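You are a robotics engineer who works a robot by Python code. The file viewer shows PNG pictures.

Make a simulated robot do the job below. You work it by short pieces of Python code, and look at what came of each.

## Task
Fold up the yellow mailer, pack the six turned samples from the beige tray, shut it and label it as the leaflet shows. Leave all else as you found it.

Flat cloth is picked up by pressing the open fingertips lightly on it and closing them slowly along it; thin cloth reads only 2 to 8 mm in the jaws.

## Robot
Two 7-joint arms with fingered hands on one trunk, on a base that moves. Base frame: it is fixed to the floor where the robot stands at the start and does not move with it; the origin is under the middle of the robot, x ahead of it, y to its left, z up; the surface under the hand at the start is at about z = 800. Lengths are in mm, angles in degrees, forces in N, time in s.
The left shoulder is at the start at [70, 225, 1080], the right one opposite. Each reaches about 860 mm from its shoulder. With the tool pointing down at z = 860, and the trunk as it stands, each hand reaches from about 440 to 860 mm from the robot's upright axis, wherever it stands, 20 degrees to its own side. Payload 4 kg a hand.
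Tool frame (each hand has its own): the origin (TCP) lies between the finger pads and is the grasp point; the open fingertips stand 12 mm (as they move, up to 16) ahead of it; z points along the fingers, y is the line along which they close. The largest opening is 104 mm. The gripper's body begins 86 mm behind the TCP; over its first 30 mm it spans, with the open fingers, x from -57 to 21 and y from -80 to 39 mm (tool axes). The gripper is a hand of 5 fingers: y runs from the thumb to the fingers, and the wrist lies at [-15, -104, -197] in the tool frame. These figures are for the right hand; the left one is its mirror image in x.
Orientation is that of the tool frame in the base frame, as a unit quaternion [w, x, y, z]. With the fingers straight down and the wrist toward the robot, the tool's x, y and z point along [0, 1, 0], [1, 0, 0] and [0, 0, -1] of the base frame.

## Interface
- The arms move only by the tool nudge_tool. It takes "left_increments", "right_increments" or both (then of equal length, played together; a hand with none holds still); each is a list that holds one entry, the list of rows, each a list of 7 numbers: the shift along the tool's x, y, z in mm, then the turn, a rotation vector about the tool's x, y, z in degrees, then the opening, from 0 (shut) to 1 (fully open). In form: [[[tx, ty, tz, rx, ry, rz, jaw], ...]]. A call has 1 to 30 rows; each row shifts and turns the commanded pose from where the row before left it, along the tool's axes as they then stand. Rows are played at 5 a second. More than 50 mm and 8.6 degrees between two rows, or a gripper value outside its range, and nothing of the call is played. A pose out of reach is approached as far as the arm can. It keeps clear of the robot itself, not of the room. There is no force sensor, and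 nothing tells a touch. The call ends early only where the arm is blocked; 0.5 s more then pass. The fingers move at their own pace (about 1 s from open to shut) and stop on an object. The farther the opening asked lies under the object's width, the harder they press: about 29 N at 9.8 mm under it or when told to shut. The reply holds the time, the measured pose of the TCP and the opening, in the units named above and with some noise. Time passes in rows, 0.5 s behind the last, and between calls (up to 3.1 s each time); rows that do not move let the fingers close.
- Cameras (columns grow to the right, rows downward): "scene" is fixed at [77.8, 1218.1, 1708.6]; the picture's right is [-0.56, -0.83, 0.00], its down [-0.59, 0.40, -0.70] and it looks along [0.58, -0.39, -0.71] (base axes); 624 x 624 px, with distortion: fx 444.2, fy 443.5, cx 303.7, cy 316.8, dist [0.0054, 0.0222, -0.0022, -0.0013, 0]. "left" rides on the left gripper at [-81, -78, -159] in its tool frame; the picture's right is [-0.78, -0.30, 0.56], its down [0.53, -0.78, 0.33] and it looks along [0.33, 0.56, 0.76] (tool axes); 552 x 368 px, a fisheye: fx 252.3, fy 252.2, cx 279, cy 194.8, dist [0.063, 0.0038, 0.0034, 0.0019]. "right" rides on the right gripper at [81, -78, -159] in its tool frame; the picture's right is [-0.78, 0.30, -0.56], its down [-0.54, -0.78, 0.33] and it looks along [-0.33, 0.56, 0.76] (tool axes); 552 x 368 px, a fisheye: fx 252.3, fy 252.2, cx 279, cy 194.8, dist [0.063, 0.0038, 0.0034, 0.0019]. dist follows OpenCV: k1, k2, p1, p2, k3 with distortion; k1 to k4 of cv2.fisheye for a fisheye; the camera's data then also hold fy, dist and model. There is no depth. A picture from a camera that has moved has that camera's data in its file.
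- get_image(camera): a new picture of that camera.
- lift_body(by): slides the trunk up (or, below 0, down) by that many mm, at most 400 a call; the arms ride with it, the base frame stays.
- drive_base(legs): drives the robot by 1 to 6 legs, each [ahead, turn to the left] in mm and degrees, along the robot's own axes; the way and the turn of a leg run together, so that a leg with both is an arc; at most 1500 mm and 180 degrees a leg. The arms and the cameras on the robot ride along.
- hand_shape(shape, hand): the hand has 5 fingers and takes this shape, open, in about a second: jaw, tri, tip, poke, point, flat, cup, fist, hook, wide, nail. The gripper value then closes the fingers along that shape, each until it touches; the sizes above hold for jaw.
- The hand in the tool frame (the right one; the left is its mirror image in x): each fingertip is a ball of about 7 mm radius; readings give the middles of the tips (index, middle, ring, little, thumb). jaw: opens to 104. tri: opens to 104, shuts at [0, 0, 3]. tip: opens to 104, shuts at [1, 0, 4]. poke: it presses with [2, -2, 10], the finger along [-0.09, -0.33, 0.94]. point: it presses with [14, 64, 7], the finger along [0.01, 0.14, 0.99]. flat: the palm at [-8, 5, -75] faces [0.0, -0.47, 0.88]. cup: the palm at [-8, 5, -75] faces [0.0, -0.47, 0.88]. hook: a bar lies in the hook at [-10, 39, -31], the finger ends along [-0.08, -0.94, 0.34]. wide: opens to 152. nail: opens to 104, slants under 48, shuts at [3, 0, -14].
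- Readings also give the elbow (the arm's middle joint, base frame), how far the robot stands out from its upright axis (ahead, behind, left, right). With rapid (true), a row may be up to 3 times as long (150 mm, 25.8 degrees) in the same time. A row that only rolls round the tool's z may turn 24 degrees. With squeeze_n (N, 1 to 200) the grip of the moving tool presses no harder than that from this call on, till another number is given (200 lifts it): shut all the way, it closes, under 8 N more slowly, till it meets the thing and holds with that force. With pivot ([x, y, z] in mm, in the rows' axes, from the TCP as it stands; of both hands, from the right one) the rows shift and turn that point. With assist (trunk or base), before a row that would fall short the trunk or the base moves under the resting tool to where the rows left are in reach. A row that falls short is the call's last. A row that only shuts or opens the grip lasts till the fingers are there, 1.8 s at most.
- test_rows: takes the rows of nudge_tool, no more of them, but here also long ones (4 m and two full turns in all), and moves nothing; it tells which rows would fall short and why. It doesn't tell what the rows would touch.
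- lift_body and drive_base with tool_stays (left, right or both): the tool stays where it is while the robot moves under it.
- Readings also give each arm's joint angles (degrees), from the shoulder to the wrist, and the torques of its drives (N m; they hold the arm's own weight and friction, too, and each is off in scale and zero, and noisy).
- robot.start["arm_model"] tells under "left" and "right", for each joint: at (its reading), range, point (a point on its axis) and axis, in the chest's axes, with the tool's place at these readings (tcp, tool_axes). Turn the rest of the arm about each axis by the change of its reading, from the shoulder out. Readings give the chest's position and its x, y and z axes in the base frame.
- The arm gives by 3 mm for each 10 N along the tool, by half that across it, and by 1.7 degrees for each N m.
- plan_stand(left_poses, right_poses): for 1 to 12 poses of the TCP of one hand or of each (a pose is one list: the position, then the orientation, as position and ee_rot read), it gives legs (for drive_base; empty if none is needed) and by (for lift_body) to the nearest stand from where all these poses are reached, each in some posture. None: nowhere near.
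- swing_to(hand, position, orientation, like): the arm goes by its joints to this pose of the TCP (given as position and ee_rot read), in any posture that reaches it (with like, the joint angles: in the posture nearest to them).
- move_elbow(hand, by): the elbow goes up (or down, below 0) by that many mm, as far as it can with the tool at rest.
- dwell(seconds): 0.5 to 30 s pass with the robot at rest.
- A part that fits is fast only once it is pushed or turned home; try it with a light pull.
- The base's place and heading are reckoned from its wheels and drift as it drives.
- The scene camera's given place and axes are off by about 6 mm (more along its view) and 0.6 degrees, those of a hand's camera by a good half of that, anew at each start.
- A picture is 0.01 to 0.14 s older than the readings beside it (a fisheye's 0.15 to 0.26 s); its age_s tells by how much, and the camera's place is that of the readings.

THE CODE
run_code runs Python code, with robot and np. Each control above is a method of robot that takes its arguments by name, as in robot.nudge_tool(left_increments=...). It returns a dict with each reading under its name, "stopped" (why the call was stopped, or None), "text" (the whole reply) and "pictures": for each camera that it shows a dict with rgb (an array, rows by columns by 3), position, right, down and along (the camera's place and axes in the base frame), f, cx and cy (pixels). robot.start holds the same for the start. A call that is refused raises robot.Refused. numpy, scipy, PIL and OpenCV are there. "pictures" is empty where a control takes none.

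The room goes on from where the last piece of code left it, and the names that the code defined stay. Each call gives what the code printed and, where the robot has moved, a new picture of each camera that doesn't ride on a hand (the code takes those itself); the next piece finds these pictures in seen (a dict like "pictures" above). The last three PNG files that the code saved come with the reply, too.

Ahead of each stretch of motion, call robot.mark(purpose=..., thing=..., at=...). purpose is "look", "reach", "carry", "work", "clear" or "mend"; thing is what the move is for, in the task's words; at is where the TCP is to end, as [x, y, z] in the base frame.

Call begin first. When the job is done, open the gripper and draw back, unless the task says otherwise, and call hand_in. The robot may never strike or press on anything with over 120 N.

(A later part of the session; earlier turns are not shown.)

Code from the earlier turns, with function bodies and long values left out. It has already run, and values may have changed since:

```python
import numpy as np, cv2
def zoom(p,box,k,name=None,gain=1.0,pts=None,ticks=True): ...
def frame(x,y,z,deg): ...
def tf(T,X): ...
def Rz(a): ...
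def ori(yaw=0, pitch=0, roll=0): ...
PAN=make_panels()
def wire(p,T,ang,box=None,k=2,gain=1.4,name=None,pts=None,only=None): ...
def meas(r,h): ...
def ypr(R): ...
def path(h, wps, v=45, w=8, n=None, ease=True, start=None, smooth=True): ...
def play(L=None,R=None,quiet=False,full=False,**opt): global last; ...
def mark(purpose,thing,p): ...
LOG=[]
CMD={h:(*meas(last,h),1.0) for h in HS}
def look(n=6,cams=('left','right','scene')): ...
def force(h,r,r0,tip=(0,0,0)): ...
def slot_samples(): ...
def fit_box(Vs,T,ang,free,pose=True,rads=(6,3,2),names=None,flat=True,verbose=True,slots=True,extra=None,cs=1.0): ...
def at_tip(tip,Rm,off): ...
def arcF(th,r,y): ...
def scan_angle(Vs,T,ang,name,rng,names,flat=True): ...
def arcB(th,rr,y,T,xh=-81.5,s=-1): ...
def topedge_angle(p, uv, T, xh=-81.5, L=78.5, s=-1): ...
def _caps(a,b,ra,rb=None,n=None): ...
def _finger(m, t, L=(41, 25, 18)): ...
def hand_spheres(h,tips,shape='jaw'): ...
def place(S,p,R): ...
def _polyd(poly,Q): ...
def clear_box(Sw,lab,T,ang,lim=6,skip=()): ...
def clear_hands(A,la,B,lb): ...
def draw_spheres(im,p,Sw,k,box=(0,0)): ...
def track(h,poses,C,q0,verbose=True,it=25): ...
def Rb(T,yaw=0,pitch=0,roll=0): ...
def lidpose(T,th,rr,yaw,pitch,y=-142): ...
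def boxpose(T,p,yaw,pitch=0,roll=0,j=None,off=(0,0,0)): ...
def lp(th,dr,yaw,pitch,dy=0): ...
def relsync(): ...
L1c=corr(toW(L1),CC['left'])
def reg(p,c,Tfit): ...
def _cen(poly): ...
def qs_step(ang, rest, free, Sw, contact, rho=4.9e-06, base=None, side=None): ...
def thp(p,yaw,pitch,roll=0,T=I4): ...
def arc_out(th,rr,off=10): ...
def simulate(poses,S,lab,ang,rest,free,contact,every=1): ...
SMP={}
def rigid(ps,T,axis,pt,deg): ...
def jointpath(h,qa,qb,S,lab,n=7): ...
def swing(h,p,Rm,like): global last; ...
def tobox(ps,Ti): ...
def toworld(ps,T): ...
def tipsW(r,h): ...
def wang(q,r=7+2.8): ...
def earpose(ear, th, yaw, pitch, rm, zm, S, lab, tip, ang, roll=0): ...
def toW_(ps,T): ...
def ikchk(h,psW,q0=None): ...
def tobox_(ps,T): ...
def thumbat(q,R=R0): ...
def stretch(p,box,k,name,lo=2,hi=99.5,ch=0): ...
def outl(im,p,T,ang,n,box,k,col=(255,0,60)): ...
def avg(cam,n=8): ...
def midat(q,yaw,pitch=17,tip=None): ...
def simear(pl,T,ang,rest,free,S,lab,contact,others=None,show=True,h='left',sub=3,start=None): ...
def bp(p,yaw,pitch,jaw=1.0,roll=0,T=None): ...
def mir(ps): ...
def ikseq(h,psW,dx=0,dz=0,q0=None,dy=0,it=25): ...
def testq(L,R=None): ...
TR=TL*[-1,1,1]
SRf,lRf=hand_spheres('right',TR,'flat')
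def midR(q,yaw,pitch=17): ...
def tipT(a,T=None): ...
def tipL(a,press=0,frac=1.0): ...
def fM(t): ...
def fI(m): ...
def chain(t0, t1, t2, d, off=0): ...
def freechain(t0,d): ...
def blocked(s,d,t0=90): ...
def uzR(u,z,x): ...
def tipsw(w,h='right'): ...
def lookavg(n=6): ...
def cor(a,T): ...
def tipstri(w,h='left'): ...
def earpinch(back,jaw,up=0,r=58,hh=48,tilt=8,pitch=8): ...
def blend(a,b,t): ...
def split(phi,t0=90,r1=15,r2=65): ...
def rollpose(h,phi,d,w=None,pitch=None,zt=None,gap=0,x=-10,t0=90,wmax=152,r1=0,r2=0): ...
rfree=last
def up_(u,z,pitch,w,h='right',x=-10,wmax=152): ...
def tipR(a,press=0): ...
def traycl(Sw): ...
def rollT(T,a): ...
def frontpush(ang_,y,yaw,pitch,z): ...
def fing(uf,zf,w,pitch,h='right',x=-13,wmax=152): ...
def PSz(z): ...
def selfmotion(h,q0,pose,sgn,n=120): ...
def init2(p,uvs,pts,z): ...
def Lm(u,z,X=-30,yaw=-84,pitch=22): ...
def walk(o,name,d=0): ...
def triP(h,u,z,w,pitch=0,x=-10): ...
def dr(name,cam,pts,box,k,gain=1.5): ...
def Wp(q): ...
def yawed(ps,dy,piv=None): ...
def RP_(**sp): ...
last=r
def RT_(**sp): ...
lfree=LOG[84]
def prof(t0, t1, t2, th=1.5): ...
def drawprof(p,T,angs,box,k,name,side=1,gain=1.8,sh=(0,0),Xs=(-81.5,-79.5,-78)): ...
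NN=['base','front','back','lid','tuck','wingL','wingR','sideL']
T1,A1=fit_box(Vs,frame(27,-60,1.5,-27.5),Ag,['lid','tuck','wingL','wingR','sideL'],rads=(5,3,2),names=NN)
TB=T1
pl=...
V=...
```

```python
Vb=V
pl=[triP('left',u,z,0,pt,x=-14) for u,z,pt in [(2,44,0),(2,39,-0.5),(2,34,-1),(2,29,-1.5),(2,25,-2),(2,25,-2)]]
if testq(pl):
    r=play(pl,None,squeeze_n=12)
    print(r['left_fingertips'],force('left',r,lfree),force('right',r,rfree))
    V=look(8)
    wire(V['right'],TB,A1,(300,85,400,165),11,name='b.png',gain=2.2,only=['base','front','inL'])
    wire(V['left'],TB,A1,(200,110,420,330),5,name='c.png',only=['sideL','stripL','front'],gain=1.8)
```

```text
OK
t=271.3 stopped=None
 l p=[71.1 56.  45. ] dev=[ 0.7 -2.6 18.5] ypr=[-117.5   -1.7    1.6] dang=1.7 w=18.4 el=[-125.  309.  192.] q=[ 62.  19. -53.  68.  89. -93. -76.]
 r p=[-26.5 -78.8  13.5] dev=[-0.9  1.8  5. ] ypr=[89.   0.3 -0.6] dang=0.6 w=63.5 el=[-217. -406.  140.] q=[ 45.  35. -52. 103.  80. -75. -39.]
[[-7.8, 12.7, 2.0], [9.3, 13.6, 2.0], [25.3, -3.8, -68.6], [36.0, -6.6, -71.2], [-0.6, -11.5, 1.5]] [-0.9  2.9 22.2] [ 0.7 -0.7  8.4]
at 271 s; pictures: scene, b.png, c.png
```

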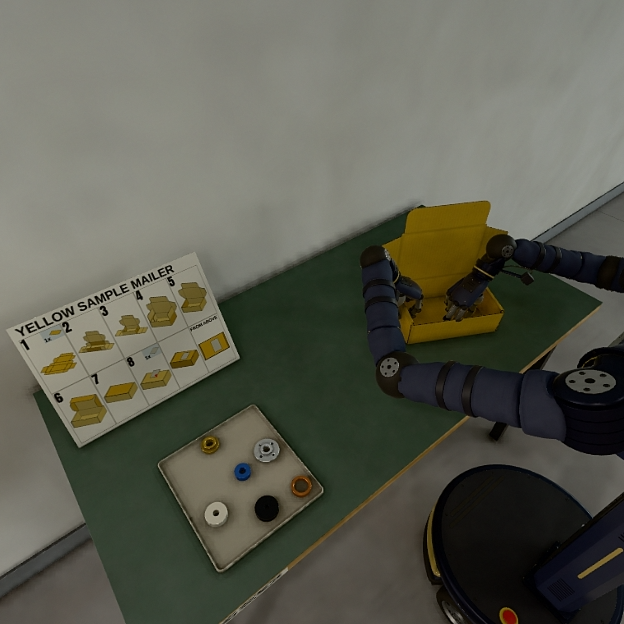

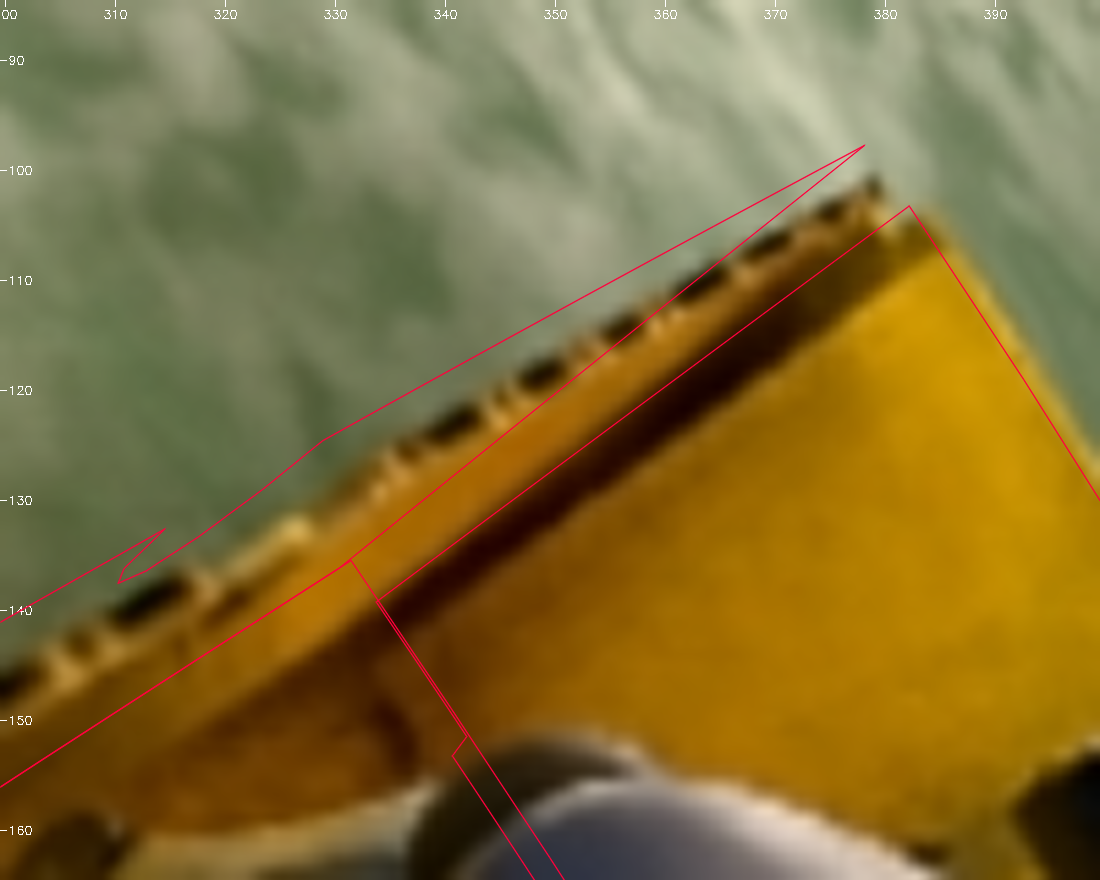

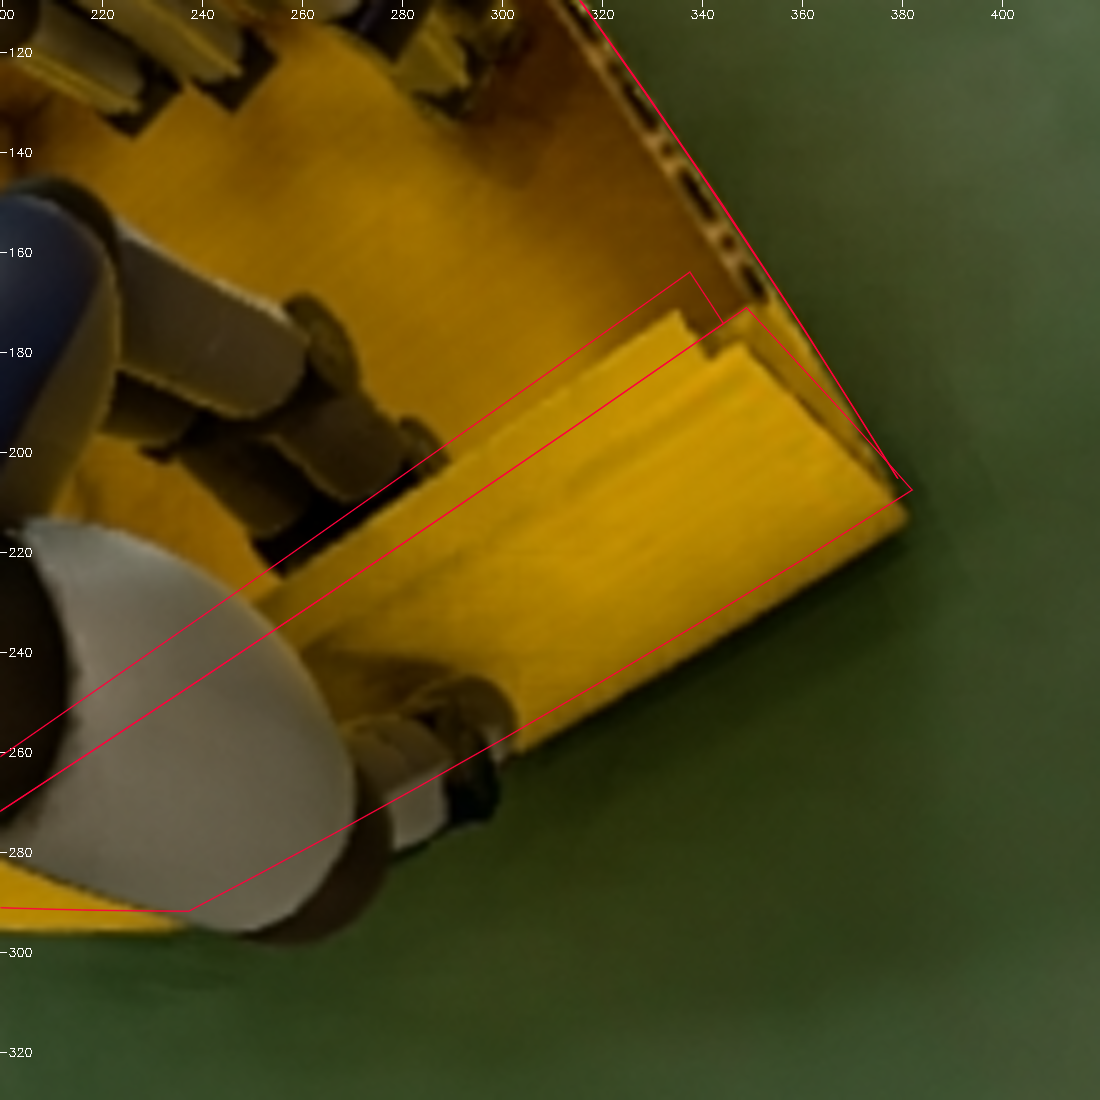

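```python
Vs=[V['scene'],V['left'],V['right']]
T1,A1=fit_box(Vs,TB,A1,['lid','tuck','wingL','wingR'],rads=(4,2),names=NN); TB=T1
Sl_,ll_=hand_spheres('left',np.array(last['left_fingertips']),'tri'); SLw=place(Sl_,*meas(last,'left')[:2])
tw152=tipsw(152,'right'); print(tw152)
Sw_,lw_=hand_spheres('right',tw152,'wide')
Ac=dict(A1); Ac.update(stripL=72,inL=104)
for X,yaw in ((-46,90),(-42,92),(-36,90),(-10,90)):
    for Y in (10,25,33):
        p,R,j=bp([X,Y,-4],yaw,-1.5,1.0); S_=place(Sw_,p,R)
        print(X,yaw,Y,clear_box(S_,lw_,TB,Ac,lim=5),clear_hands(S_,lw_,SLw,ll_))
```

```text
([23.9, -60.9, 1.5], [-26.95, 0.0, 0.0]) {'front': 86.5, 'back': 86.5, 'lid': 0.3, 'wingL': -0.1, 'ebL': 90.0, 'efL': 92.0, 'wingR': 0.7, 'ebR': 92.0, 'efR': 93.0, 'sideR': 90.0, 'stripR': 90.0, 'inR': 90.0, 'sideL': 90.0, 'stripL': 78.0, 'inL': 102.0, 'tuck': -0.1} [79, 31, 10] 0.17 [[0.0, -0.0, 0.0], [-0.3, 0.1, -1.6], [-0.3, -0.2, 0.4]]
[[  6.   83.5 -14. ]
 [-11.   83.5 -13.7]
 [-27.5  84.2 -17.5]
 [-42.5  78.6 -36.1]
 [  0.  -83.5 -14.7]]
-46 90 10 {'ring-base': 4, 'middle-base': 0, 'index-base': 1, 'middle-table': 3, 'index-table': 3} (-3, 'little', 'middle')
-46 90 25 {'ring-base': 4, 'middle-base': 0, 'index-base': 1, 'ring-inL': -1, 'middle-inL': -1, 'index-inL': -1, 'middle-table': 3, 'index-table': 3} (-15, 'little', 'middle')
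-46 90 33 {'ring-base': 4, 'middle-base': 0, 'index-base': 1, 'little-efL': 4, 'ring-efL': 0, 'middle-efL': 1, 'index-efL': 2, 'ring-sideL': 5, 'little-inL': -3, 'ring-inL': -7, 'middle-inL': -7, 'index-inL': -7, 'middle-table': 3, 'index-table': 3} (-17, 'little', 'middle')
-42 92 10 {'ring-base': 4, 'middle-base': 0, 'index-base': 1, 'middle-table': 3, 'index-table': 3} (-4, 'little', 'middle')
-42 92 25 {'ring-base': 4, 'middle-base': 0, 'index-base': 1, 'little-inL': 4, 'ring-inL': -2, 'middle-inL': -1, 'index-inL': 0, 'middle-table': 3, 'index-table': 3} (-14, 'little', 'middle')
-42 92 33 {'ring-base': 4, 'middle-base': 0, 'index-base': 1, 'little-efL': 3, 'ring-efL': -1, 'middle-efL': 1, 'index-efL': 2, 'ring-sideL': 4, 'little-inL': -4, 'ring-inL': -7, 'middle-inL': -7, 'index-inL': -7, 'middle-table': 3, 'index-table': 3} (-15, 'little', 'middle')
-36 90 10 {'ring-base': 4, 'middle-base': 0, 'index-base': 1, 'middle-table': 3, 'index-table': 3} (0, 'little', 'middle')
-36 90 25 {'ring-base': 4, 'middle-base': 0, 'index-base': 1, 'ring-inL': -1, 'middle-inL': -1, 'index-inL': -1, 'middle-table': 3, 'index-table': 3} (-7, 'little', 'middle')
-36 90 33 {'ring-base': 4, 'middle-base': 0, 'index-base': 1, 'ring-efL': -1, 'middle-efL': 1, 'index-efL': 1, 'ring-sideL': 5, 'little-inL': -3, 'ring-inL': -7, 'middle-inL': -7, 'index-inL': -7, 'middle-table': 3, 'index-table': 3} (-8, 'little', 'middle')
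-10 90 10 {'ring-base': 4, 'middle-base': 0, 'index-base': 1, 'middle-table': 3, 'index-table': 3} (7, 'middle', 'middle')
-10 90 25 {'ring-base': 4, 'middle-base': 0, 'index-base': 1, 'ring-inL': -1, 'middle-inL': -1, 'index-inL': -1, 'middle-table': 3, 'index-table': 3} (-6, 'middle', 'middle')
-10 90 33 {'ring-base': 4, 'middle-base': 0, 'index-base': 1, 'ring-ebL': 2, 'middle-ebL': 4, 'middle-efL': 3, 'index-efL': 0, 'ring-sideL': 5, 'little-inL': -3, 'ring-inL': -7, 'middle-inL': -7, 'index-inL': -7, 'middle-table': 3, 'index-table': 3} (-11, 'middle', 'middle')
at 271 s; pictures: none, as the robot has not moved
```

```python
def Rm_(u,z,X,yaw,pitch,roll=0):
    R=ori(yaw,pitch,roll); return (np.array([X,129.5-u,z])-R@TR[1],R,0.0)
for X,yaw,pitch,roll in ((-10,90,0,0),(-10,90,6,0),(-10,90,10,0),(0,90,6,0),(-15,95,8,0),(5,100,8,0)):
    for u in (17,10):
        p,R,j=toW_([Rm_(u,11,X,yaw,pitch,roll)],TB)[0]; S_=place(SRf,p,R)
        print(X,yaw,pitch,u,{k:v for k,v in clear_box(S_,lRf,TB,Ac,lim=6).items() if 'table' not in k},clear_hands(S_,lRf,SLw,ll_))
print(set(lRf), ikseq('right',toW_([Rm_(17,11,-10,90,8)],TB)))
```

```text
-10 90 0 17 {'middle-base': 4, 'index-base': 6, 'middle-efL': 4, 'ring-inL': 5, 'middle-inL': -4} (11, 'middle', 'index')
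-10 90 0 10 {'middle-base': 4, 'index-base': 6, 'middle-efL': -3, 'middle-sideL': 3, 'ring-inL': -2, 'middle-inL': -7, 'index-inL': 1} (6, 'middle', 'index')
-10 90 6 17 {'middle-base': 4, 'index-base': 5, 'middle-efL': 4, 'ring-inL': 5, 'middle-inL': -4} (13, 'middle', 'index')
-10 90 6 10 {'middle-base': 4, 'index-base': 5, 'middle-efL': -3, 'middle-sideL': 3, 'ring-inL': -2, 'middle-inL': -7, 'index-inL': 1} (9, 'middle', 'index')
-10 90 10 17 {'middle-base': 4, 'index-base': 4, 'middle-efL': 4, 'ring-inL': 5, 'middle-inL': -4} (14, 'middle', 'index')
-10 90 10 10 {'middle-base': 4, 'index-base': 4, 'middle-efL': -3, 'middle-sideL': 3, 'ring-inL': -2, 'middle-inL': -6, 'index-inL': 1} (10, 'middle', 'index')
0 90 6 17 {'middle-base': 4, 'index-base': 5, 'middle-efL': 5, 'ring-inL': 5, 'middle-inL': -4} (11, 'middle', 'middle')
0 90 6 10 {'middle-base': 4, 'index-base': 5, 'middle-ebL': 1, 'middle-efL': -1, 'middle-sideL': 3, 'ring-inL': -2, 'middle-inL': -7, 'index-inL': 1} (7, 'middle', 'middle')
-15 95 8 17 {'middle-base': 4, 'index-base': 4, 'middle-efL': 5, 'ring-inL': 3, 'middle-inL': -4} (12, 'middle', 'index')
-15 95 8 10 {'middle-base': 4, 'index-base': 4, 'middle-efL': -2, 'middle-sideL': 3, 'ring-inL': -4, 'middle-inL': -6, 'index-inL': 3} (9, 'middle', 'index')
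5 100 8 17 {'middle-base': 4, 'index-base': 4, 'wrist-lid': 1, 'ring-inL': 1, 'middle-inL': -4, 'wrist-wingR': 1} (13, 'middle', 'middle')
5 100 8 10 {'middle-base': 4, 'index-base': 4, 'wrist-lid': 1, 'ring-ebL': 5, 'middle-ebL': 0, 'middle-efL': 3, 'middle-sideL': 3, 'ring-inL': -6, 'middle-inL': -6, 'index-inL': 5, 'wrist-wingR': 2} (10, 'middle', 'middle')
{np.str_('palm'), np.str_('thumb'), np.str_('thenar'), np.str_('middle'), np.str_('wrist'), np.str_('index'), np.str_('little'), np.str_('ring'), np.str_('cam')} (array([104,  56,  94,  41, 104,  58, 158]), np.float64(0.0), array([ 38,  33, -53, 103,  60, -57, -14]), array([-240., -395.,  112.]))
at 271 s; pictures: none, as the robot has not moved
```

```python
pr=path('right',[bp([-22,-44,20],93,6,66/104)],n=4)
if testq(None,pr):
    mark('reach','foot of the left inner wall',toW_([Rm_(20,11,-12,92,8)],TB)[0][0])
    r=play(None,pr)
    r=robot.hand_shape(shape='flat',hand='right'); last=r; LOG.append(r); CMD['right']=(CMD['right'][0],CMD['right'][1],1.0)
    print(r['right_fingertips'],force('left',r,lfree))
    wr=[(p,R,1.0) for p,R,j in toW_([Rm_(55,24,-12,92,8),Rm_(36,13,-12,92,8),Rm_(22,11,-12,92,8)],TB)]
    pr=path('right',wr,n=6)
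    for p,R,j in pr:
        S_=place(SRf,p,R); print({k:v for k,v in clear_box(S_,lRf,TB,Ac,lim=6).items() if 'table' not in k},clear_hands(S_,lRf,SLw,ll_))
    pr+=[(p,R,1.0) for p,R,j in toW_([Rm_(u,11,-12,92,8) for u in (16,10,4,-1,-1)],TB)]
    pl=[CMD['left']]*3+[triP('left',2,z,0,pt,x=-14) for z,pt in ((30,-1.5),(36,-1),(41,0),(43,0),(43,0),(43,0),(43,0),(43,0))]
    print(len(pl),len(pr))
    if testq(pl,pr):
        mark('work','left inner wall of the yellow mailer',pr[-1][0])
        r=play(pl,pr)
        print(r['left_fingertips'],r['right_fingertips'],force('left',r,lfree),force('right',r,rfree))
        V=look(8)
        wire(V['right'],TB,A1,(180,20,440,280),4,name='b.png',gain=2.0,only=['base','front','inL'])
        wire(V['left'],TB,A1,(200,110,420,330),5,name='c.png',only=['sideL','stripL','front'],gain=1.8)
```

```text
OK
t=273.4 stopped=None
 l p=[71.5 56.3 44.9] dev=[ 1.  -2.4 18.4] ypr=[-117.4   -1.8    1.9] dang=1.9 w=18.4 el=[-127.  312.  188.] q=[ 62.  19. -53.  68.  89. -93. -76.]
 r p=[-17.  -90.4  21.3] dev=[-1.3 -0.2 -0.2] ypr=[66.   6.2 -0.2] dang=0.3 w=65.8 el=[-255. -433.  130.] q=[ 38.  40. -47. 112.  67. -64. -16.]
[[11.1, 90.2, -19.8], [-11.2, 105.4, -18.4], [-33.4, 87.4, -15.4], [-56.2, 67.8, -28.6], [46.7, 53.1, -44.5]] [ 0.9  3.1 20.8]
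{} (27, 'middle', 'middle')
{} (27, 'middle', 'middle')
{} (26, 'middle', 'middle')
{} (22, 'middle', 'index')
{'middle-base': 4, 'index-base': 5} (18, 'middle', 'index')
{'middle-base': 4, 'index-base': 4, 'middle-inL': 1} (15, 'middle', 'index')
11 11
OK
t=276.9 stopped=None
 l p=[73.6 62.5 46. ] dev=[4.5 3.4 1.5] ypr=[-116.5   -0.3   -0.1] dang=0.6 w=11.1 el=[-124.  313.  188.] q=[ 62.  19. -52.  66.  91. -94. -76.]
 r p=[ 18.5 -31.2 -22.9] dev=[-0.2 -4.4 -1.1] ypr=[64.7  9.1  0.1] dang=1.1 w=95.9 el=[-232. -382.  103.] q=[ 37.  30. -50. 101.  61. -58. -18.]
[[-7.2, 7.5, 2.1], [8.9, 8.1, 0.8], [25.3, -4.3, -66.2], [37.3, -6.7, -69.7], [-0.8, -13.3, 3.4]] [[11.4, 95.7, -24.2], [-9.6, 101.8, -14.0], [-32.1, 97.3, -23.5], [-55.1, 75.0, -36.1], [40.7, 56.3, -46.3]] [ 5.2 11.3 -3.2] [ -7.4 -14.    6.4]
at 277 s; pictures: scene, b.png, c.png
```

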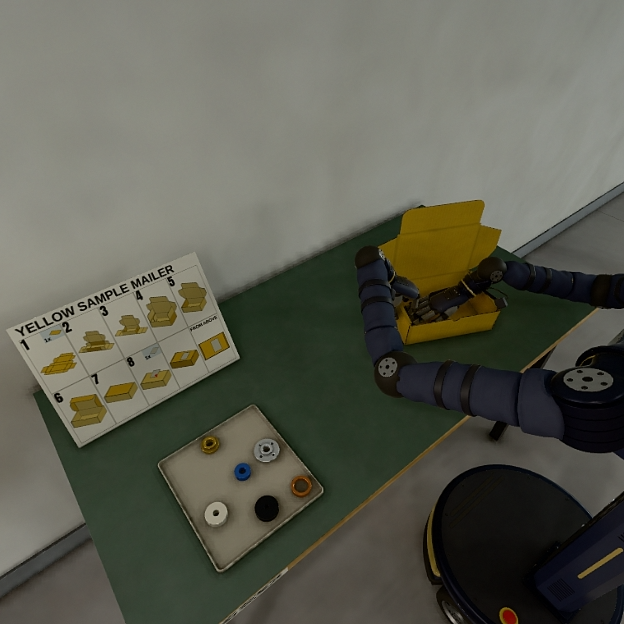

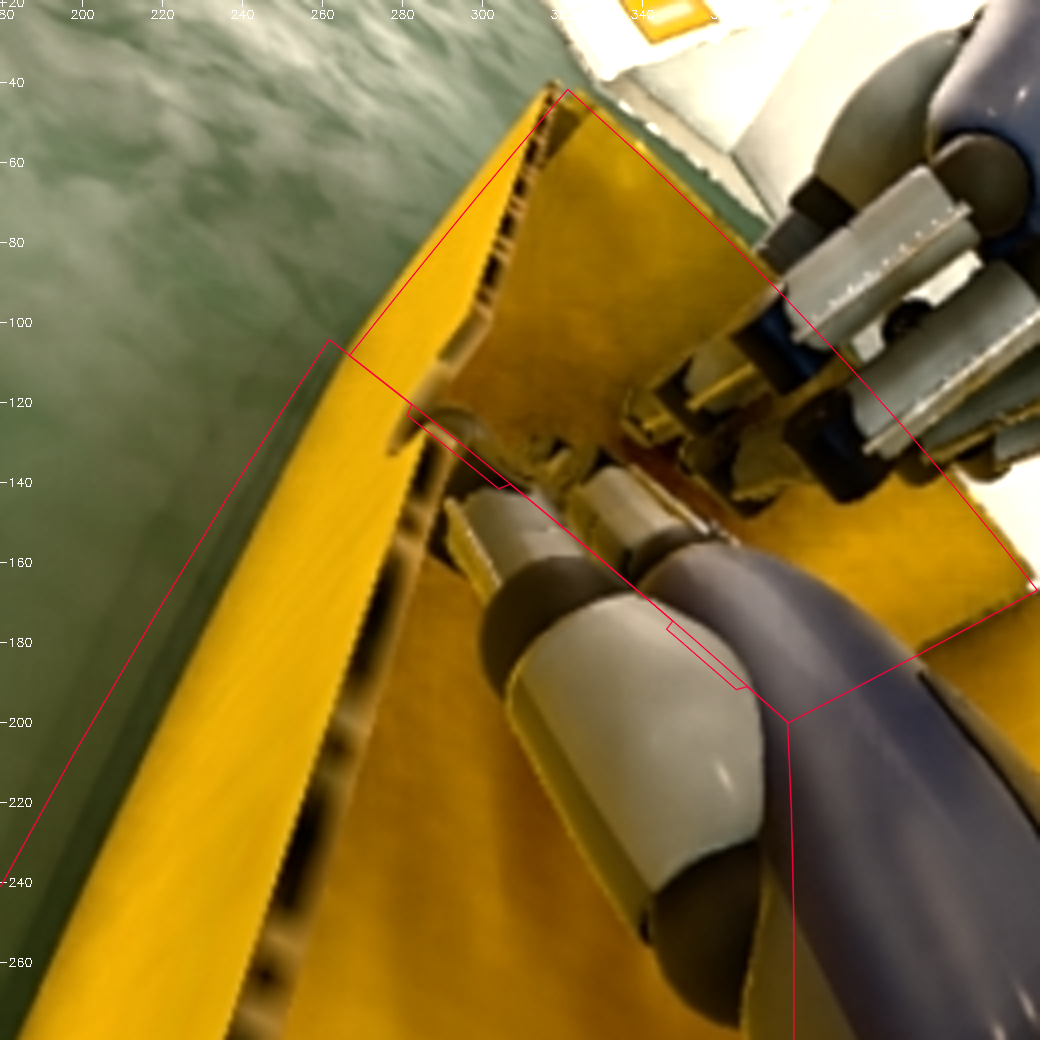

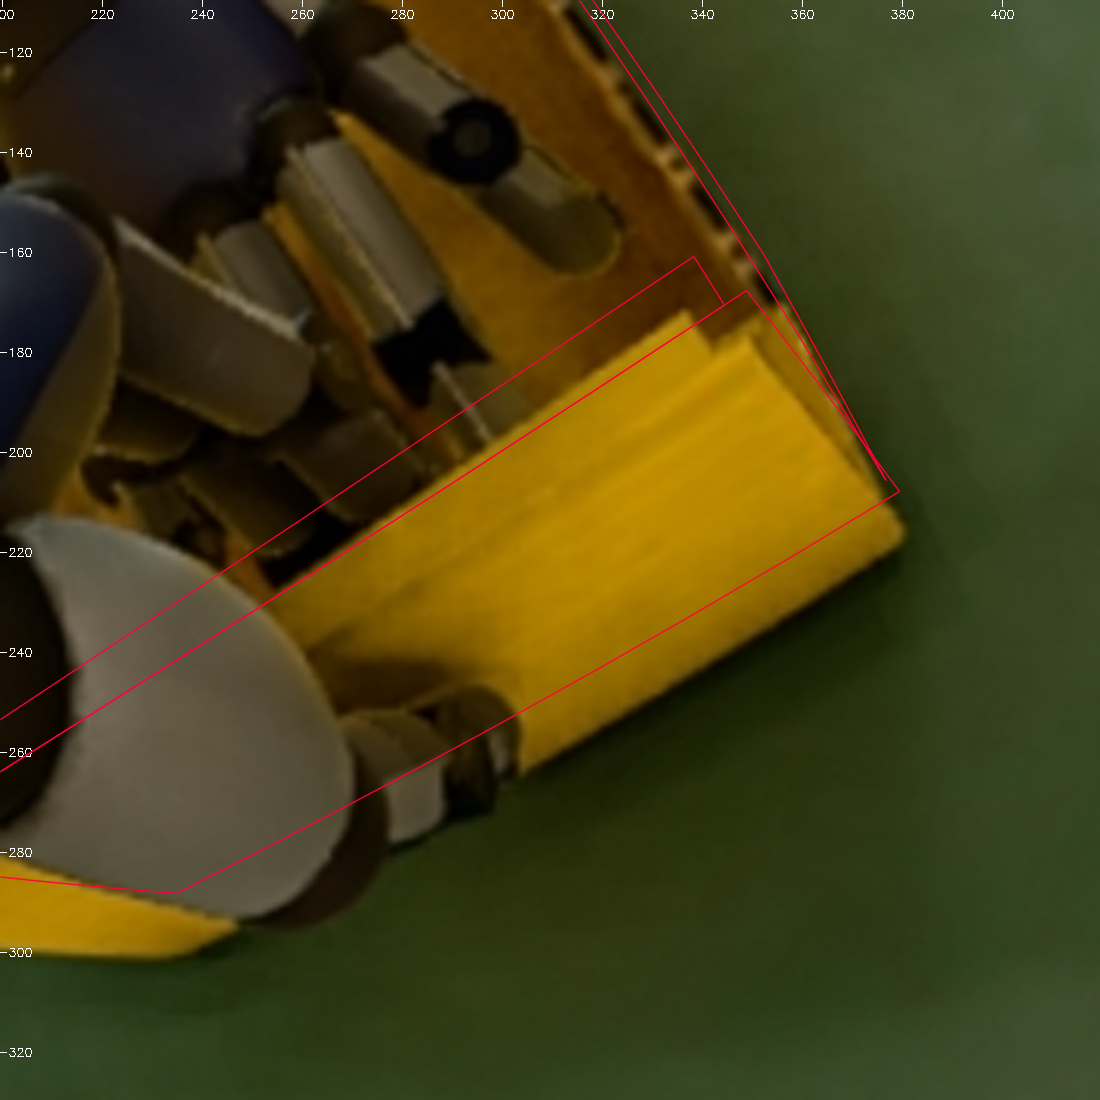

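```python
pl=[triP('left',u,z,0,pt,x=-14) for u,z,pt in [(1,38,0),(0,32,-0.5),(-1,26,-1),(-1,21,-1.5),(-1,18,-2),(-1,18,-2),(-1,18,-2),(-1,18,-2)]]
pr=[(p,R,1.0) for p,R,j in toW_([Rm_(u,z,-12,92,pt) for u,z,pt in ((0,11,8),(2,11,8),(5,11,8),(10,11,8),(17,11.5,8),(28,15,7),(42,24,6),(54,36,5))],TB)]
if testq(pl,pr):
    r=play(pl,pr)
    print(r['left_fingertips'],force('left',r,lfree),force('right',r,rfree))
    V=look(8); Vs=[V['scene'],V['left'],V['right']]
    A1.update(stripL=90,inL=90)
    T1,A1=fit_box(Vs,TB,A1,['lid','tuck','wingL','wingR'],rads=(6,4,2),names=NN)
    wire(V['right'],T1,A1,(240,20,460,240),5,name='b.png',gain=2.0,only=['base','front','inL'])
    wire(V['left'],T1,A1,(200,110,420,330),5,name='c.png',only=['sideL','stripL','front'],gain=1.8)
```

```text
OK
t=279.0 stopped=None
 l p=[73.4 60.4 39.4] dev=[ 2.9 -1.3 19.9] ypr=[-117.    -2.1    1.9] dang=1.9 w=11.6 el=[-129.  314.  186.] q=[ 61.  20. -53.  68.  88. -93. -76.]
 r p=[ -5.5 -77.6   8.2] dev=[ 1.4 -0.2 -0.3] ypr=[65.   5.3 -0.2] dang=0.3 w=95.9 el=[-246. -421.  126.] q=[ 38.  37. -48. 109.  64. -64. -15.]
[[-8.2, 7.4, 2.0], [8.9, 8.1, 0.8], [25.3, -3.4, -67.8], [36.2, -6.3, -70.3], [-1.2, -12.4, 3.6]] [ 5.9  5.4 26.6] [-3.2 -3.8  2.1]
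([33.9, -56.5, 1.5], [-23.77, 0.0, 0.0]) {'front': 86.5, 'back': 86.5, 'lid': 0.8, 'wingL': 1.1, 'ebL': 90.0, 'efL': 92.0, 'wingR': 0.7, 'ebR': 92.0, 'efR': 93.0, 'sideR': 90.0, 'stripR': 90.0, 'inR': 90.0, 'sideL': 90.0, 'stripL': 90.0, 'inL': 90.0, 'tuck': -0.9} [93, 29, 54] 0.15 [[0.0, -0.0, 0.0], [-0.3, -0.2, -1.0], [-1.6, 0.1, 1.1]]
at 279 s; pictures: scene, b.png, c.png
```

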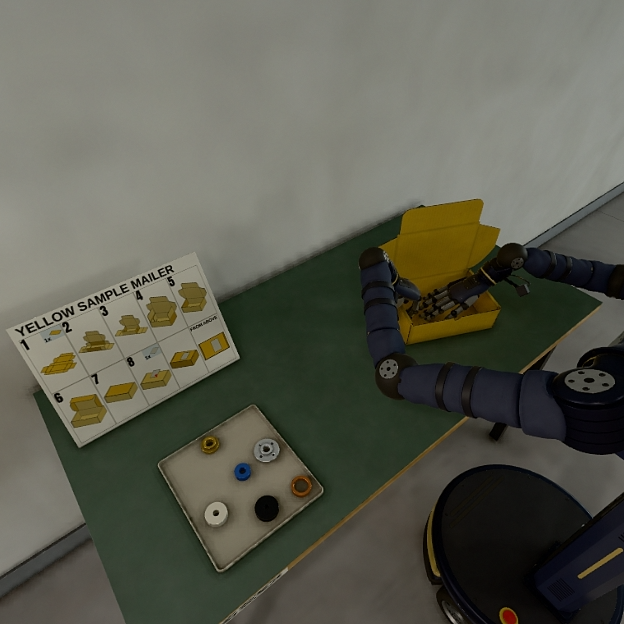

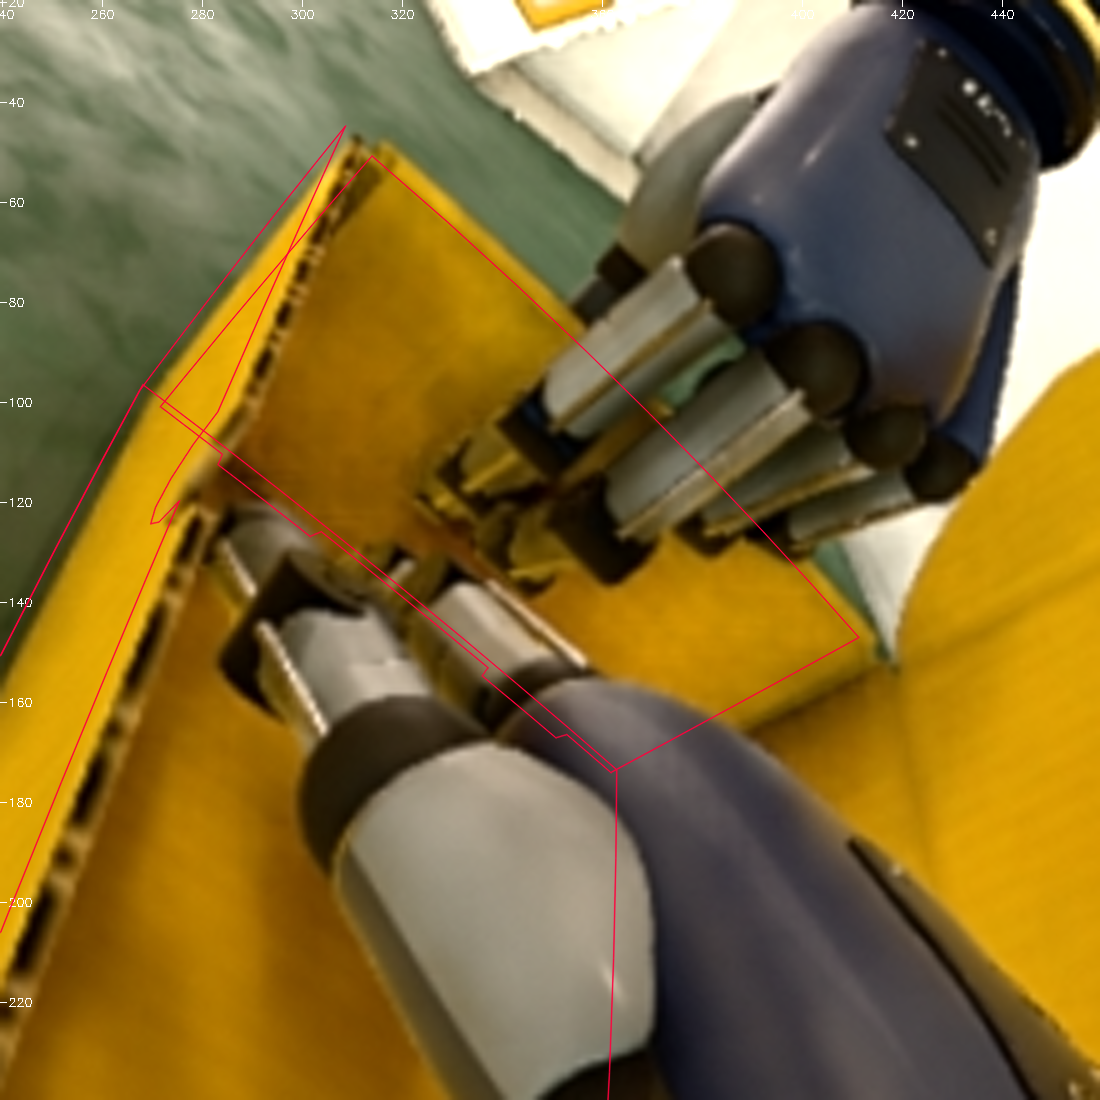

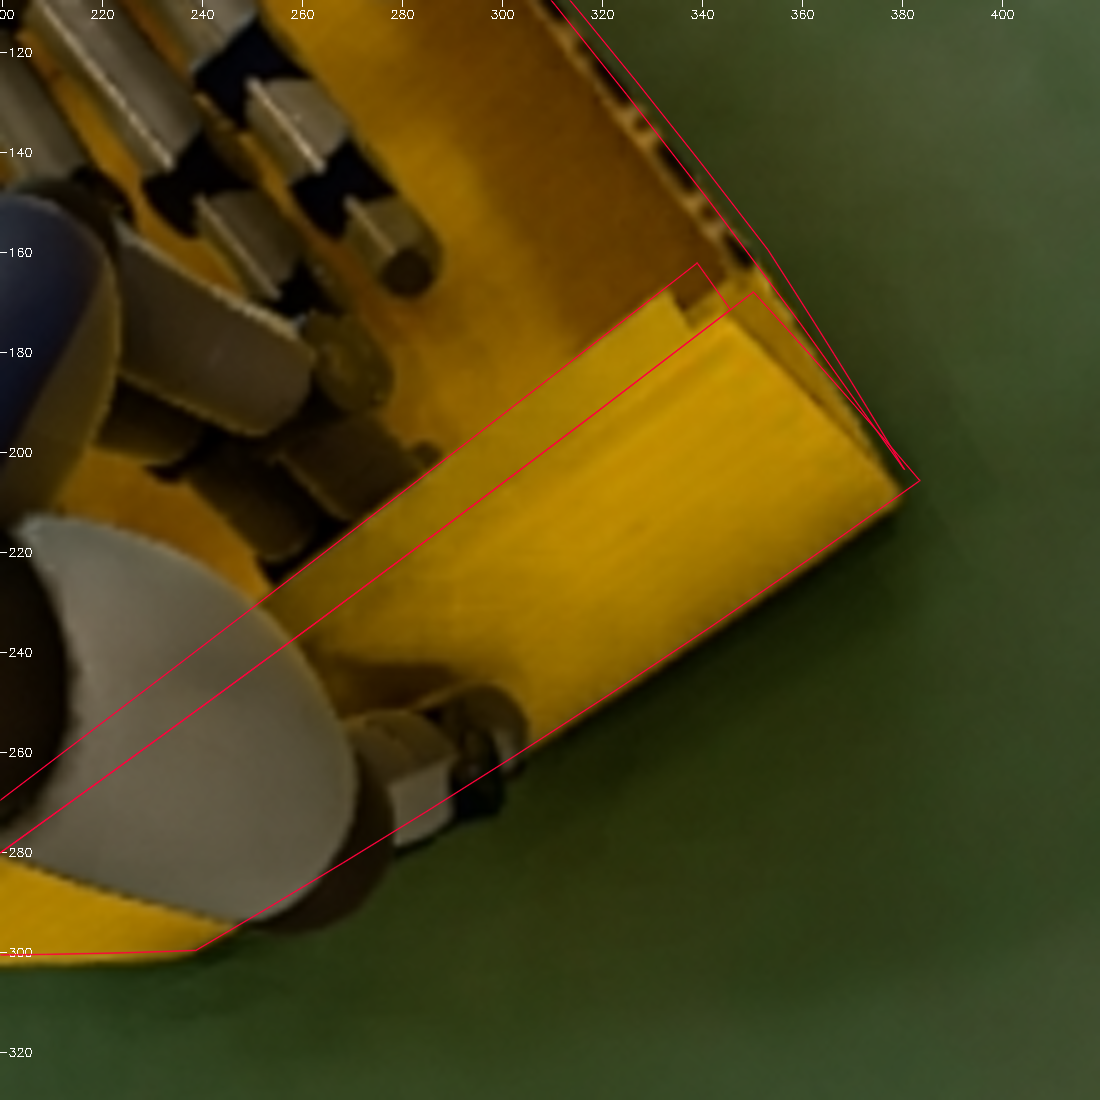

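```python
TB=T1; A=dict(A1)
print(PAN['wingL']); print(PAN['tuck']); print(PAN['lid'])
pR0,RR0,_=CMD['right']
wr=[(pR0+np.array([-12,-22,50]),ori(65,8),1.0),(np.array([-50,-170,110.]),ori(68,14),1.0),(np.array([-80,-290,120.]),ori(72,22),1.0),(np.array([-85,-345,110.]),ori(75,28),1.0)]
pr=path('right',wr,n=14)
pm,Rm2=meas(last,'left')[:2]
pb=tobox_((np.array([pm[0],pm[1],49.0]),ori(-117,0),0.0),TB); print(pb[0],ypr(pb[1]))
T_end=frame(-55,0,1.5,0); y0_=np.degrees(np.arctan2(TB[1,0],TB[0,0]))
pl=[(CMD['left'][0]+np.array([0.7,-0.3,7.4])*k,ori(-117,-2+0.5*k),0.0) for k in (1,2,3,4)]
pe=tf(T_end,pb[0]); ps_=tf(TB,pb[0]); Ts_=[TB]*4
for i in range(10):
    t=(i+1)/10; t=t*t*(3-2*t); yw=y0_+(-2-y0_)*t
    c_=ps_+(pe-ps_)*t; o_=c_-Rz(yw)@pb[0]; Tq=frame(o_[0],o_[1],1.5,yw); Ts_.append(Tq); pl.append(toW_([pb],Tq)[0])
for (p,R,j),Tq,l_ in zip(pr,Ts_,pl): print(np.round(l_[0]),np.round(p),clear_box(place(SRf,p,R),lRf,Tq,A,lim=15))
print(testq(pl,pr),ikseq('left',pl)[0],ikseq('right',pr))
```

```text
('lid', (0, 118.5), (1, 0, 0), [(161, 118.5), (162, 129), (168, 141), (182, 157), (202, 173), (228, 188), (287, 188), (311, 118.5)])
('lid', (316, 0), (0, -1, 0), [(316, 113.5), (np.float64(369.0), np.float64(113.5)), (np.float64(376.6536686473018), np.float64(111.97759065022574)), (np.float64(383.14213562373095), np.float64(107.64213562373095)), (np.float64(387.47759065022575), np.float64(101.1536686473018)), (np.float64(389.0), np.float64(93.5)), (np.float64(389.0), np.float64(-93.5)), (np.float64(387.47759065022575), np.float64(-101.1536686473018)), (np.float64(383.14213562373095), np.float64(-107.64213562373095)), (np.float64(376.6536686473018), np.float64(-111.97759065022574)), (np.float64(369.0), np.float64(-113.5)), (316, -113.5)])
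('back', (158, 0), (0, -1, 0), [(158, -118.5), (316, -118.5), (316, 118.5), (158, 118.5)])
[-11.  122.9  47.5] [-93.2  -0.    0. ]
[71. 61. 27.] [ -9. -80.  18.] {'thumb-front': 10}
[72. 61. 34.] [-13. -87.  37.] {'thumb-front': 14}
[73. 61. 42.] [ -19. -100.   59.] {}
[73. 61. 49.] [ -27. -116.   78.] {}
[69. 62. 49.] [ -37. -137.   96.] {}
[59. 67. 49.] [ -47. -160.  108.] {}
[43. 74. 49.] [ -55. -184.  112.] {}
[24. 82. 49.] [ -62. -209.  115.] {}
[ 4. 92. 49.] [ -69. -236.  118.] {}
[-17. 101.  49.] [ -76. -263.  119.] {}
[-36. 109.  49.] [ -80. -290.  120.] {}
[-51. 116.  49.] [ -83. -316.  117.] {}
[-62. 121.  49.] [ -85. -336.  112.] {}
[-66. 123.  49.] [ -85. -345.  110.] {}
OK
True [99 44 77 30 59 27 94] (array([ 63,  62,  96,  23,  43,  30, 104]), np.float64(0.0), array([ -3,  57,  16, 101, 121, -85, -68]), array([-417., -507.,  153.]))
at 279 s; pictures: scene
```

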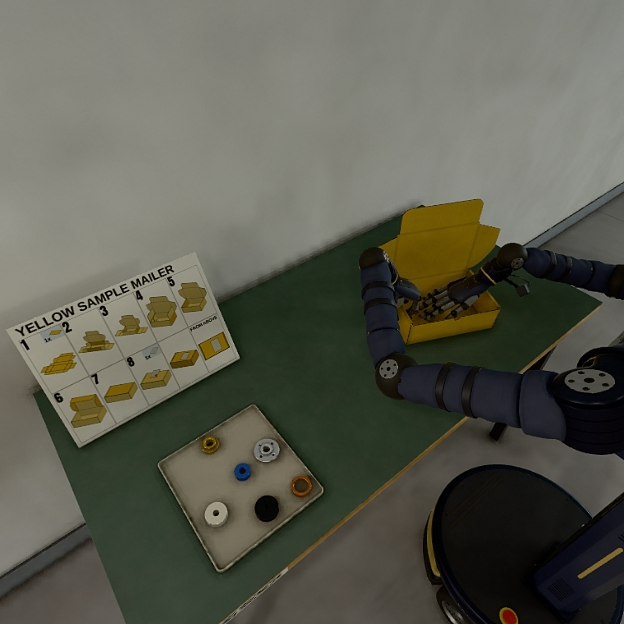

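```python
wr=[(pR0+np.array([-8,-22,50]),ori(65,8),1.0),(np.array([-45,-165,108.]),ori(68,12),1.0),(np.array([-90,-262,115.]),ori(70,15),1.0)]
pr=path('right',wr,n=12); pr+=[pr[-1]]*2
pb=tobox_((np.array([pm[0],pm[1],42.0]),ori(-117,0),0.0),TB)
pl=[(CMD['left'][0]+np.array([0.7,-0.3,5.6])*k,ori(-117,-2+0.5*k),0.0) for k in (1,2,3,4)]
pe=tf(T_end,pb[0]); ps_=tf(TB,pb[0]); Ts_=[TB]*4
for i in range(10):
    t=(i+1)/10; t=t*t*(3-2*t); yw=y0_+(-2-y0_)*t
    c_=ps_+(pe-ps_)*t; o_=c_-Rz(yw)@pb[0]; Tq=frame(o_[0],o_[1],1.5,yw); Ts_.append(Tq); pl.append(toW_([pb],Tq)[0])
print([clear_box(place(SRf,p,R),lRf,Tq,A,lim=18) for (p,R,j),Tq in zip(pr,Ts_)])
if testq(pl,pr):
    mark('carry','yellow mailer',pl[-1][0])
    r=play(pl,pr)
    print(r['left_fingertips'],force('left',r,lfree))
    V=look(6); Vs=[V['scene'],V['left'],V['right']]
    wire(V['scene'],T_end,A,(330,190,560,420),4,name='a.png')
    wire(V['right'],T_end,A,None,2,name='b.png')
    wire(V['left'],T_end,A,None,2,name='c.png')
```

```text
[{'thumb-front': 11}, {'thumb-front': 14}, {}, {}, {}, {}, {}, {}, {}, {}, {}, {}, {}, {}]
OK
t=282.9 stopped=None
 l p=[-65.6 122.1  42.9] dev=[ 0.3 -0.8  0.9] ypr=[-95.3  -0.    0.5] dang=0.5 w=8.6 el=[-241.  450.  160.] q=[ 42.  47. -45. 114.  88. -79. -42.]
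 r p=[ -90.9 -263.6  115. ] dev=[-0.9 -1.6 -0. ] ypr=[70.  15.   0.1] dang=0.1 w=95.9 el=[-400. -555.  283.] q=[  6.  83. -11. 121. 120. -52. -53.]
[[-7.9, 10.6, 3.4], [9.7, 6.8, 2.0], [24.3, -4.6, -66.0], [36.9, -5.8, -70.6], [-1.4, -11.4, 3.0]] [-0.5  1.7  2. ]
at 283 s; pictures: scene, a.png, b.png, c.png
```

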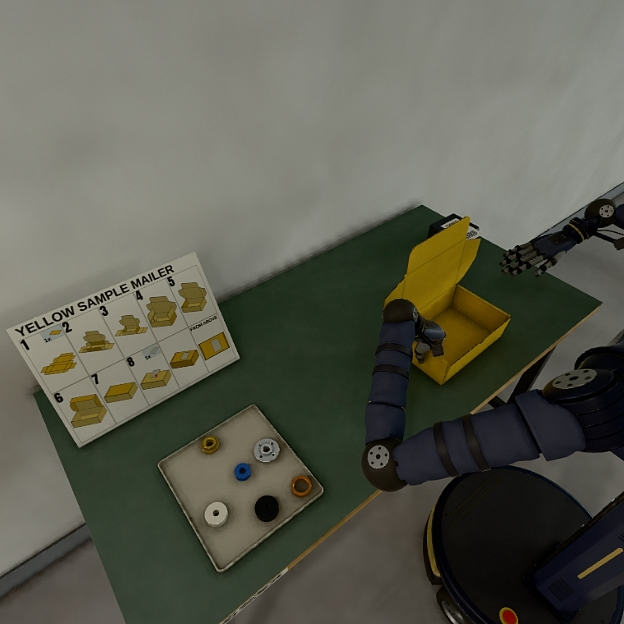

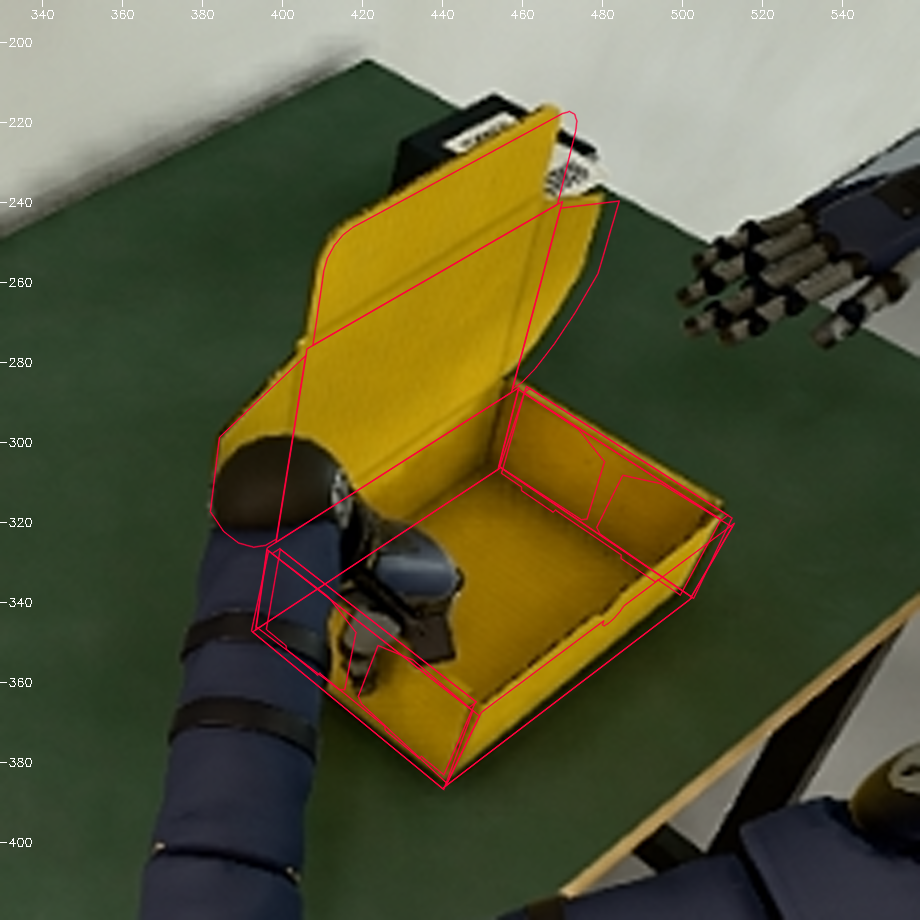

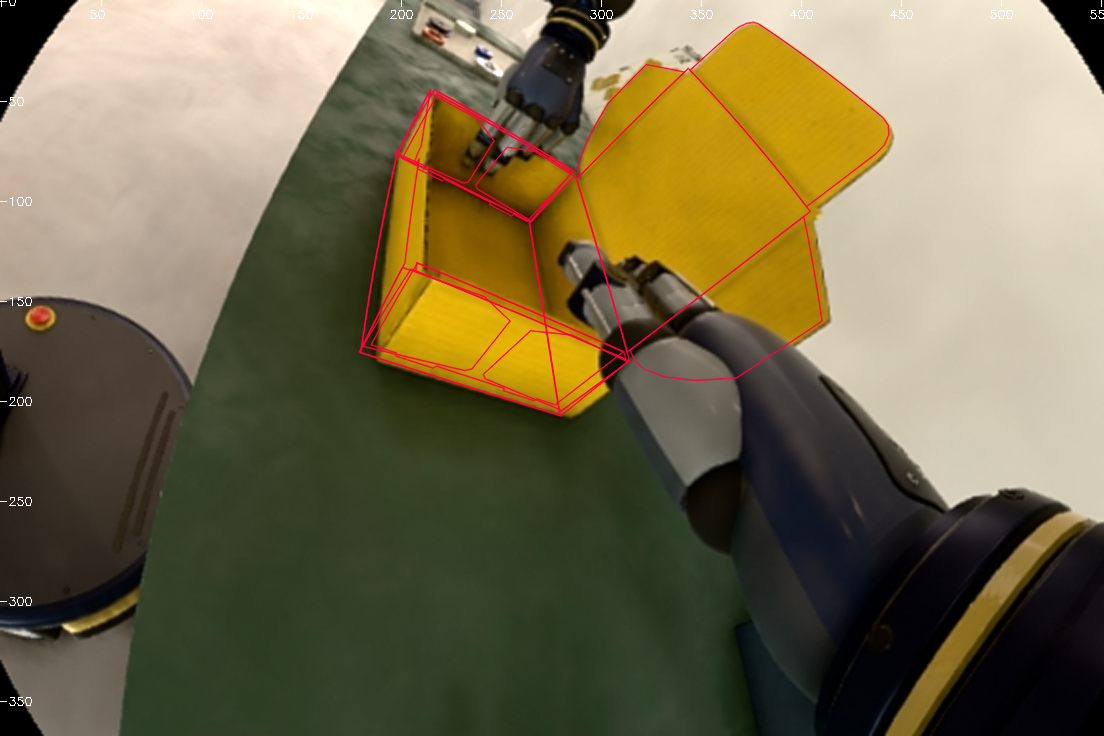

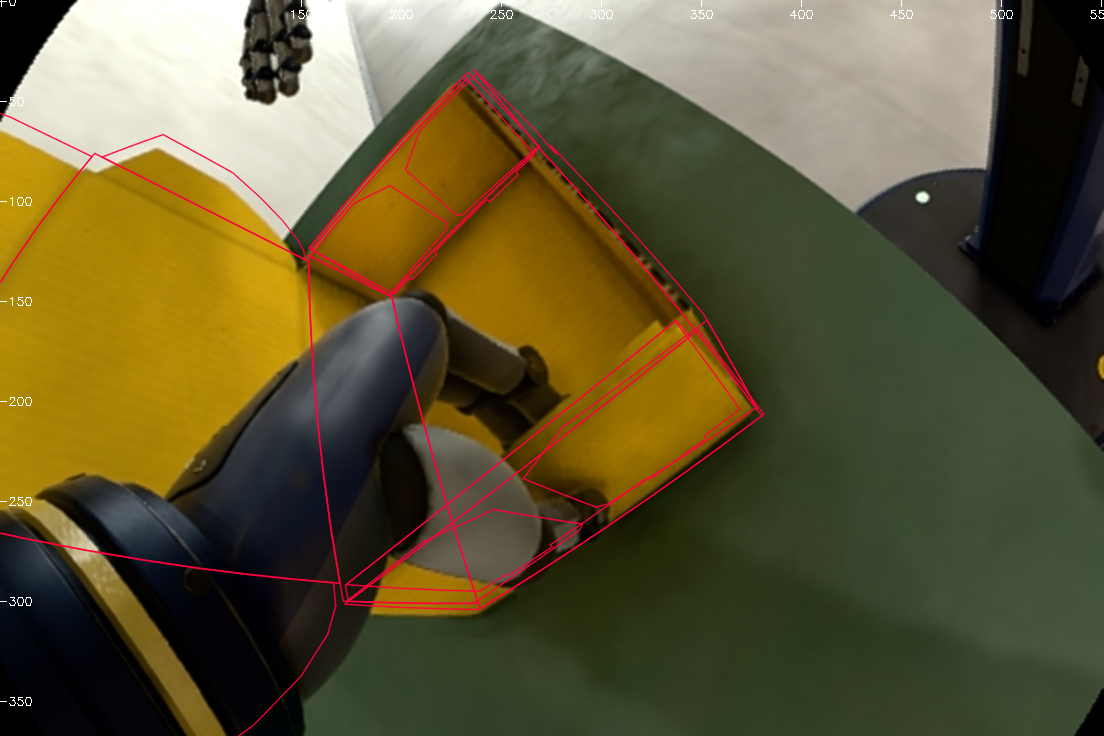

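```python
NB=['base','front','back','lid','tuck','wingL','wingR','sideL','sideR','stripL','stripR']
A.update(sideL=90,stripL=90,inL=90)
T1,A1=fit_box(Vs,frame(-47,0,1.5,2),A,['front','lid','tuck','wingL','wingR'],rads=(8,4,2),names=NB); TB=T1
Sx=look(16,('scene',))['scene']
zoom(Sx,(185,420,325,540),8,'a.png',gain=1.3)
print([k for k in ('L1c','L0c','S0c','R0c') if k in globals()], SMP)
zoom(L1c,(250,180,380,320),8,'b.png',gain=1.3)
```

```text
([-47.6, -0.6, 1.5], [1.58, 0.0, 0.0]) {'front': 85.3, 'back': 86.5, 'lid': 0.6, 'wingL': 2.7, 'ebL': 90.0, 'efL': 92.0, 'wingR': 2.0, 'ebR': 92.0, 'efR': 93.0, 'sideR': 90.0, 'stripR': 90.0, 'inR': 90.0, 'sideL': 90.0, 'stripL': 90.0, 'inL': 90.0, 'tuck': -0.4} [102, 50, 105] 0.18 [[-0.1, 0.0, 0.1], [0.9, -0.3, -1.9], [-0.9, 2.2, -0.4]]
['L1c', 'L0c', 'S0c', 'R0c'] {'gold': array([ 72.7, 660.9,  15.9]), 'silver': array([-16.2, 569.3,  15.1]), 'blue': array([-26.7, 637.4,  16.7]), 'copper': array([-128.1,  559. ,   16.3]), 'black': array([-121.6,  639.6,   19.3]), 'c1': array([100.6, 528.5,   9.4]), 'c2': array([-161. ,  527.8,    6.6]), 'c3': array([-162.3,  769.5,    6.4])}
at 283 s; pictures: a.png, b.png
```

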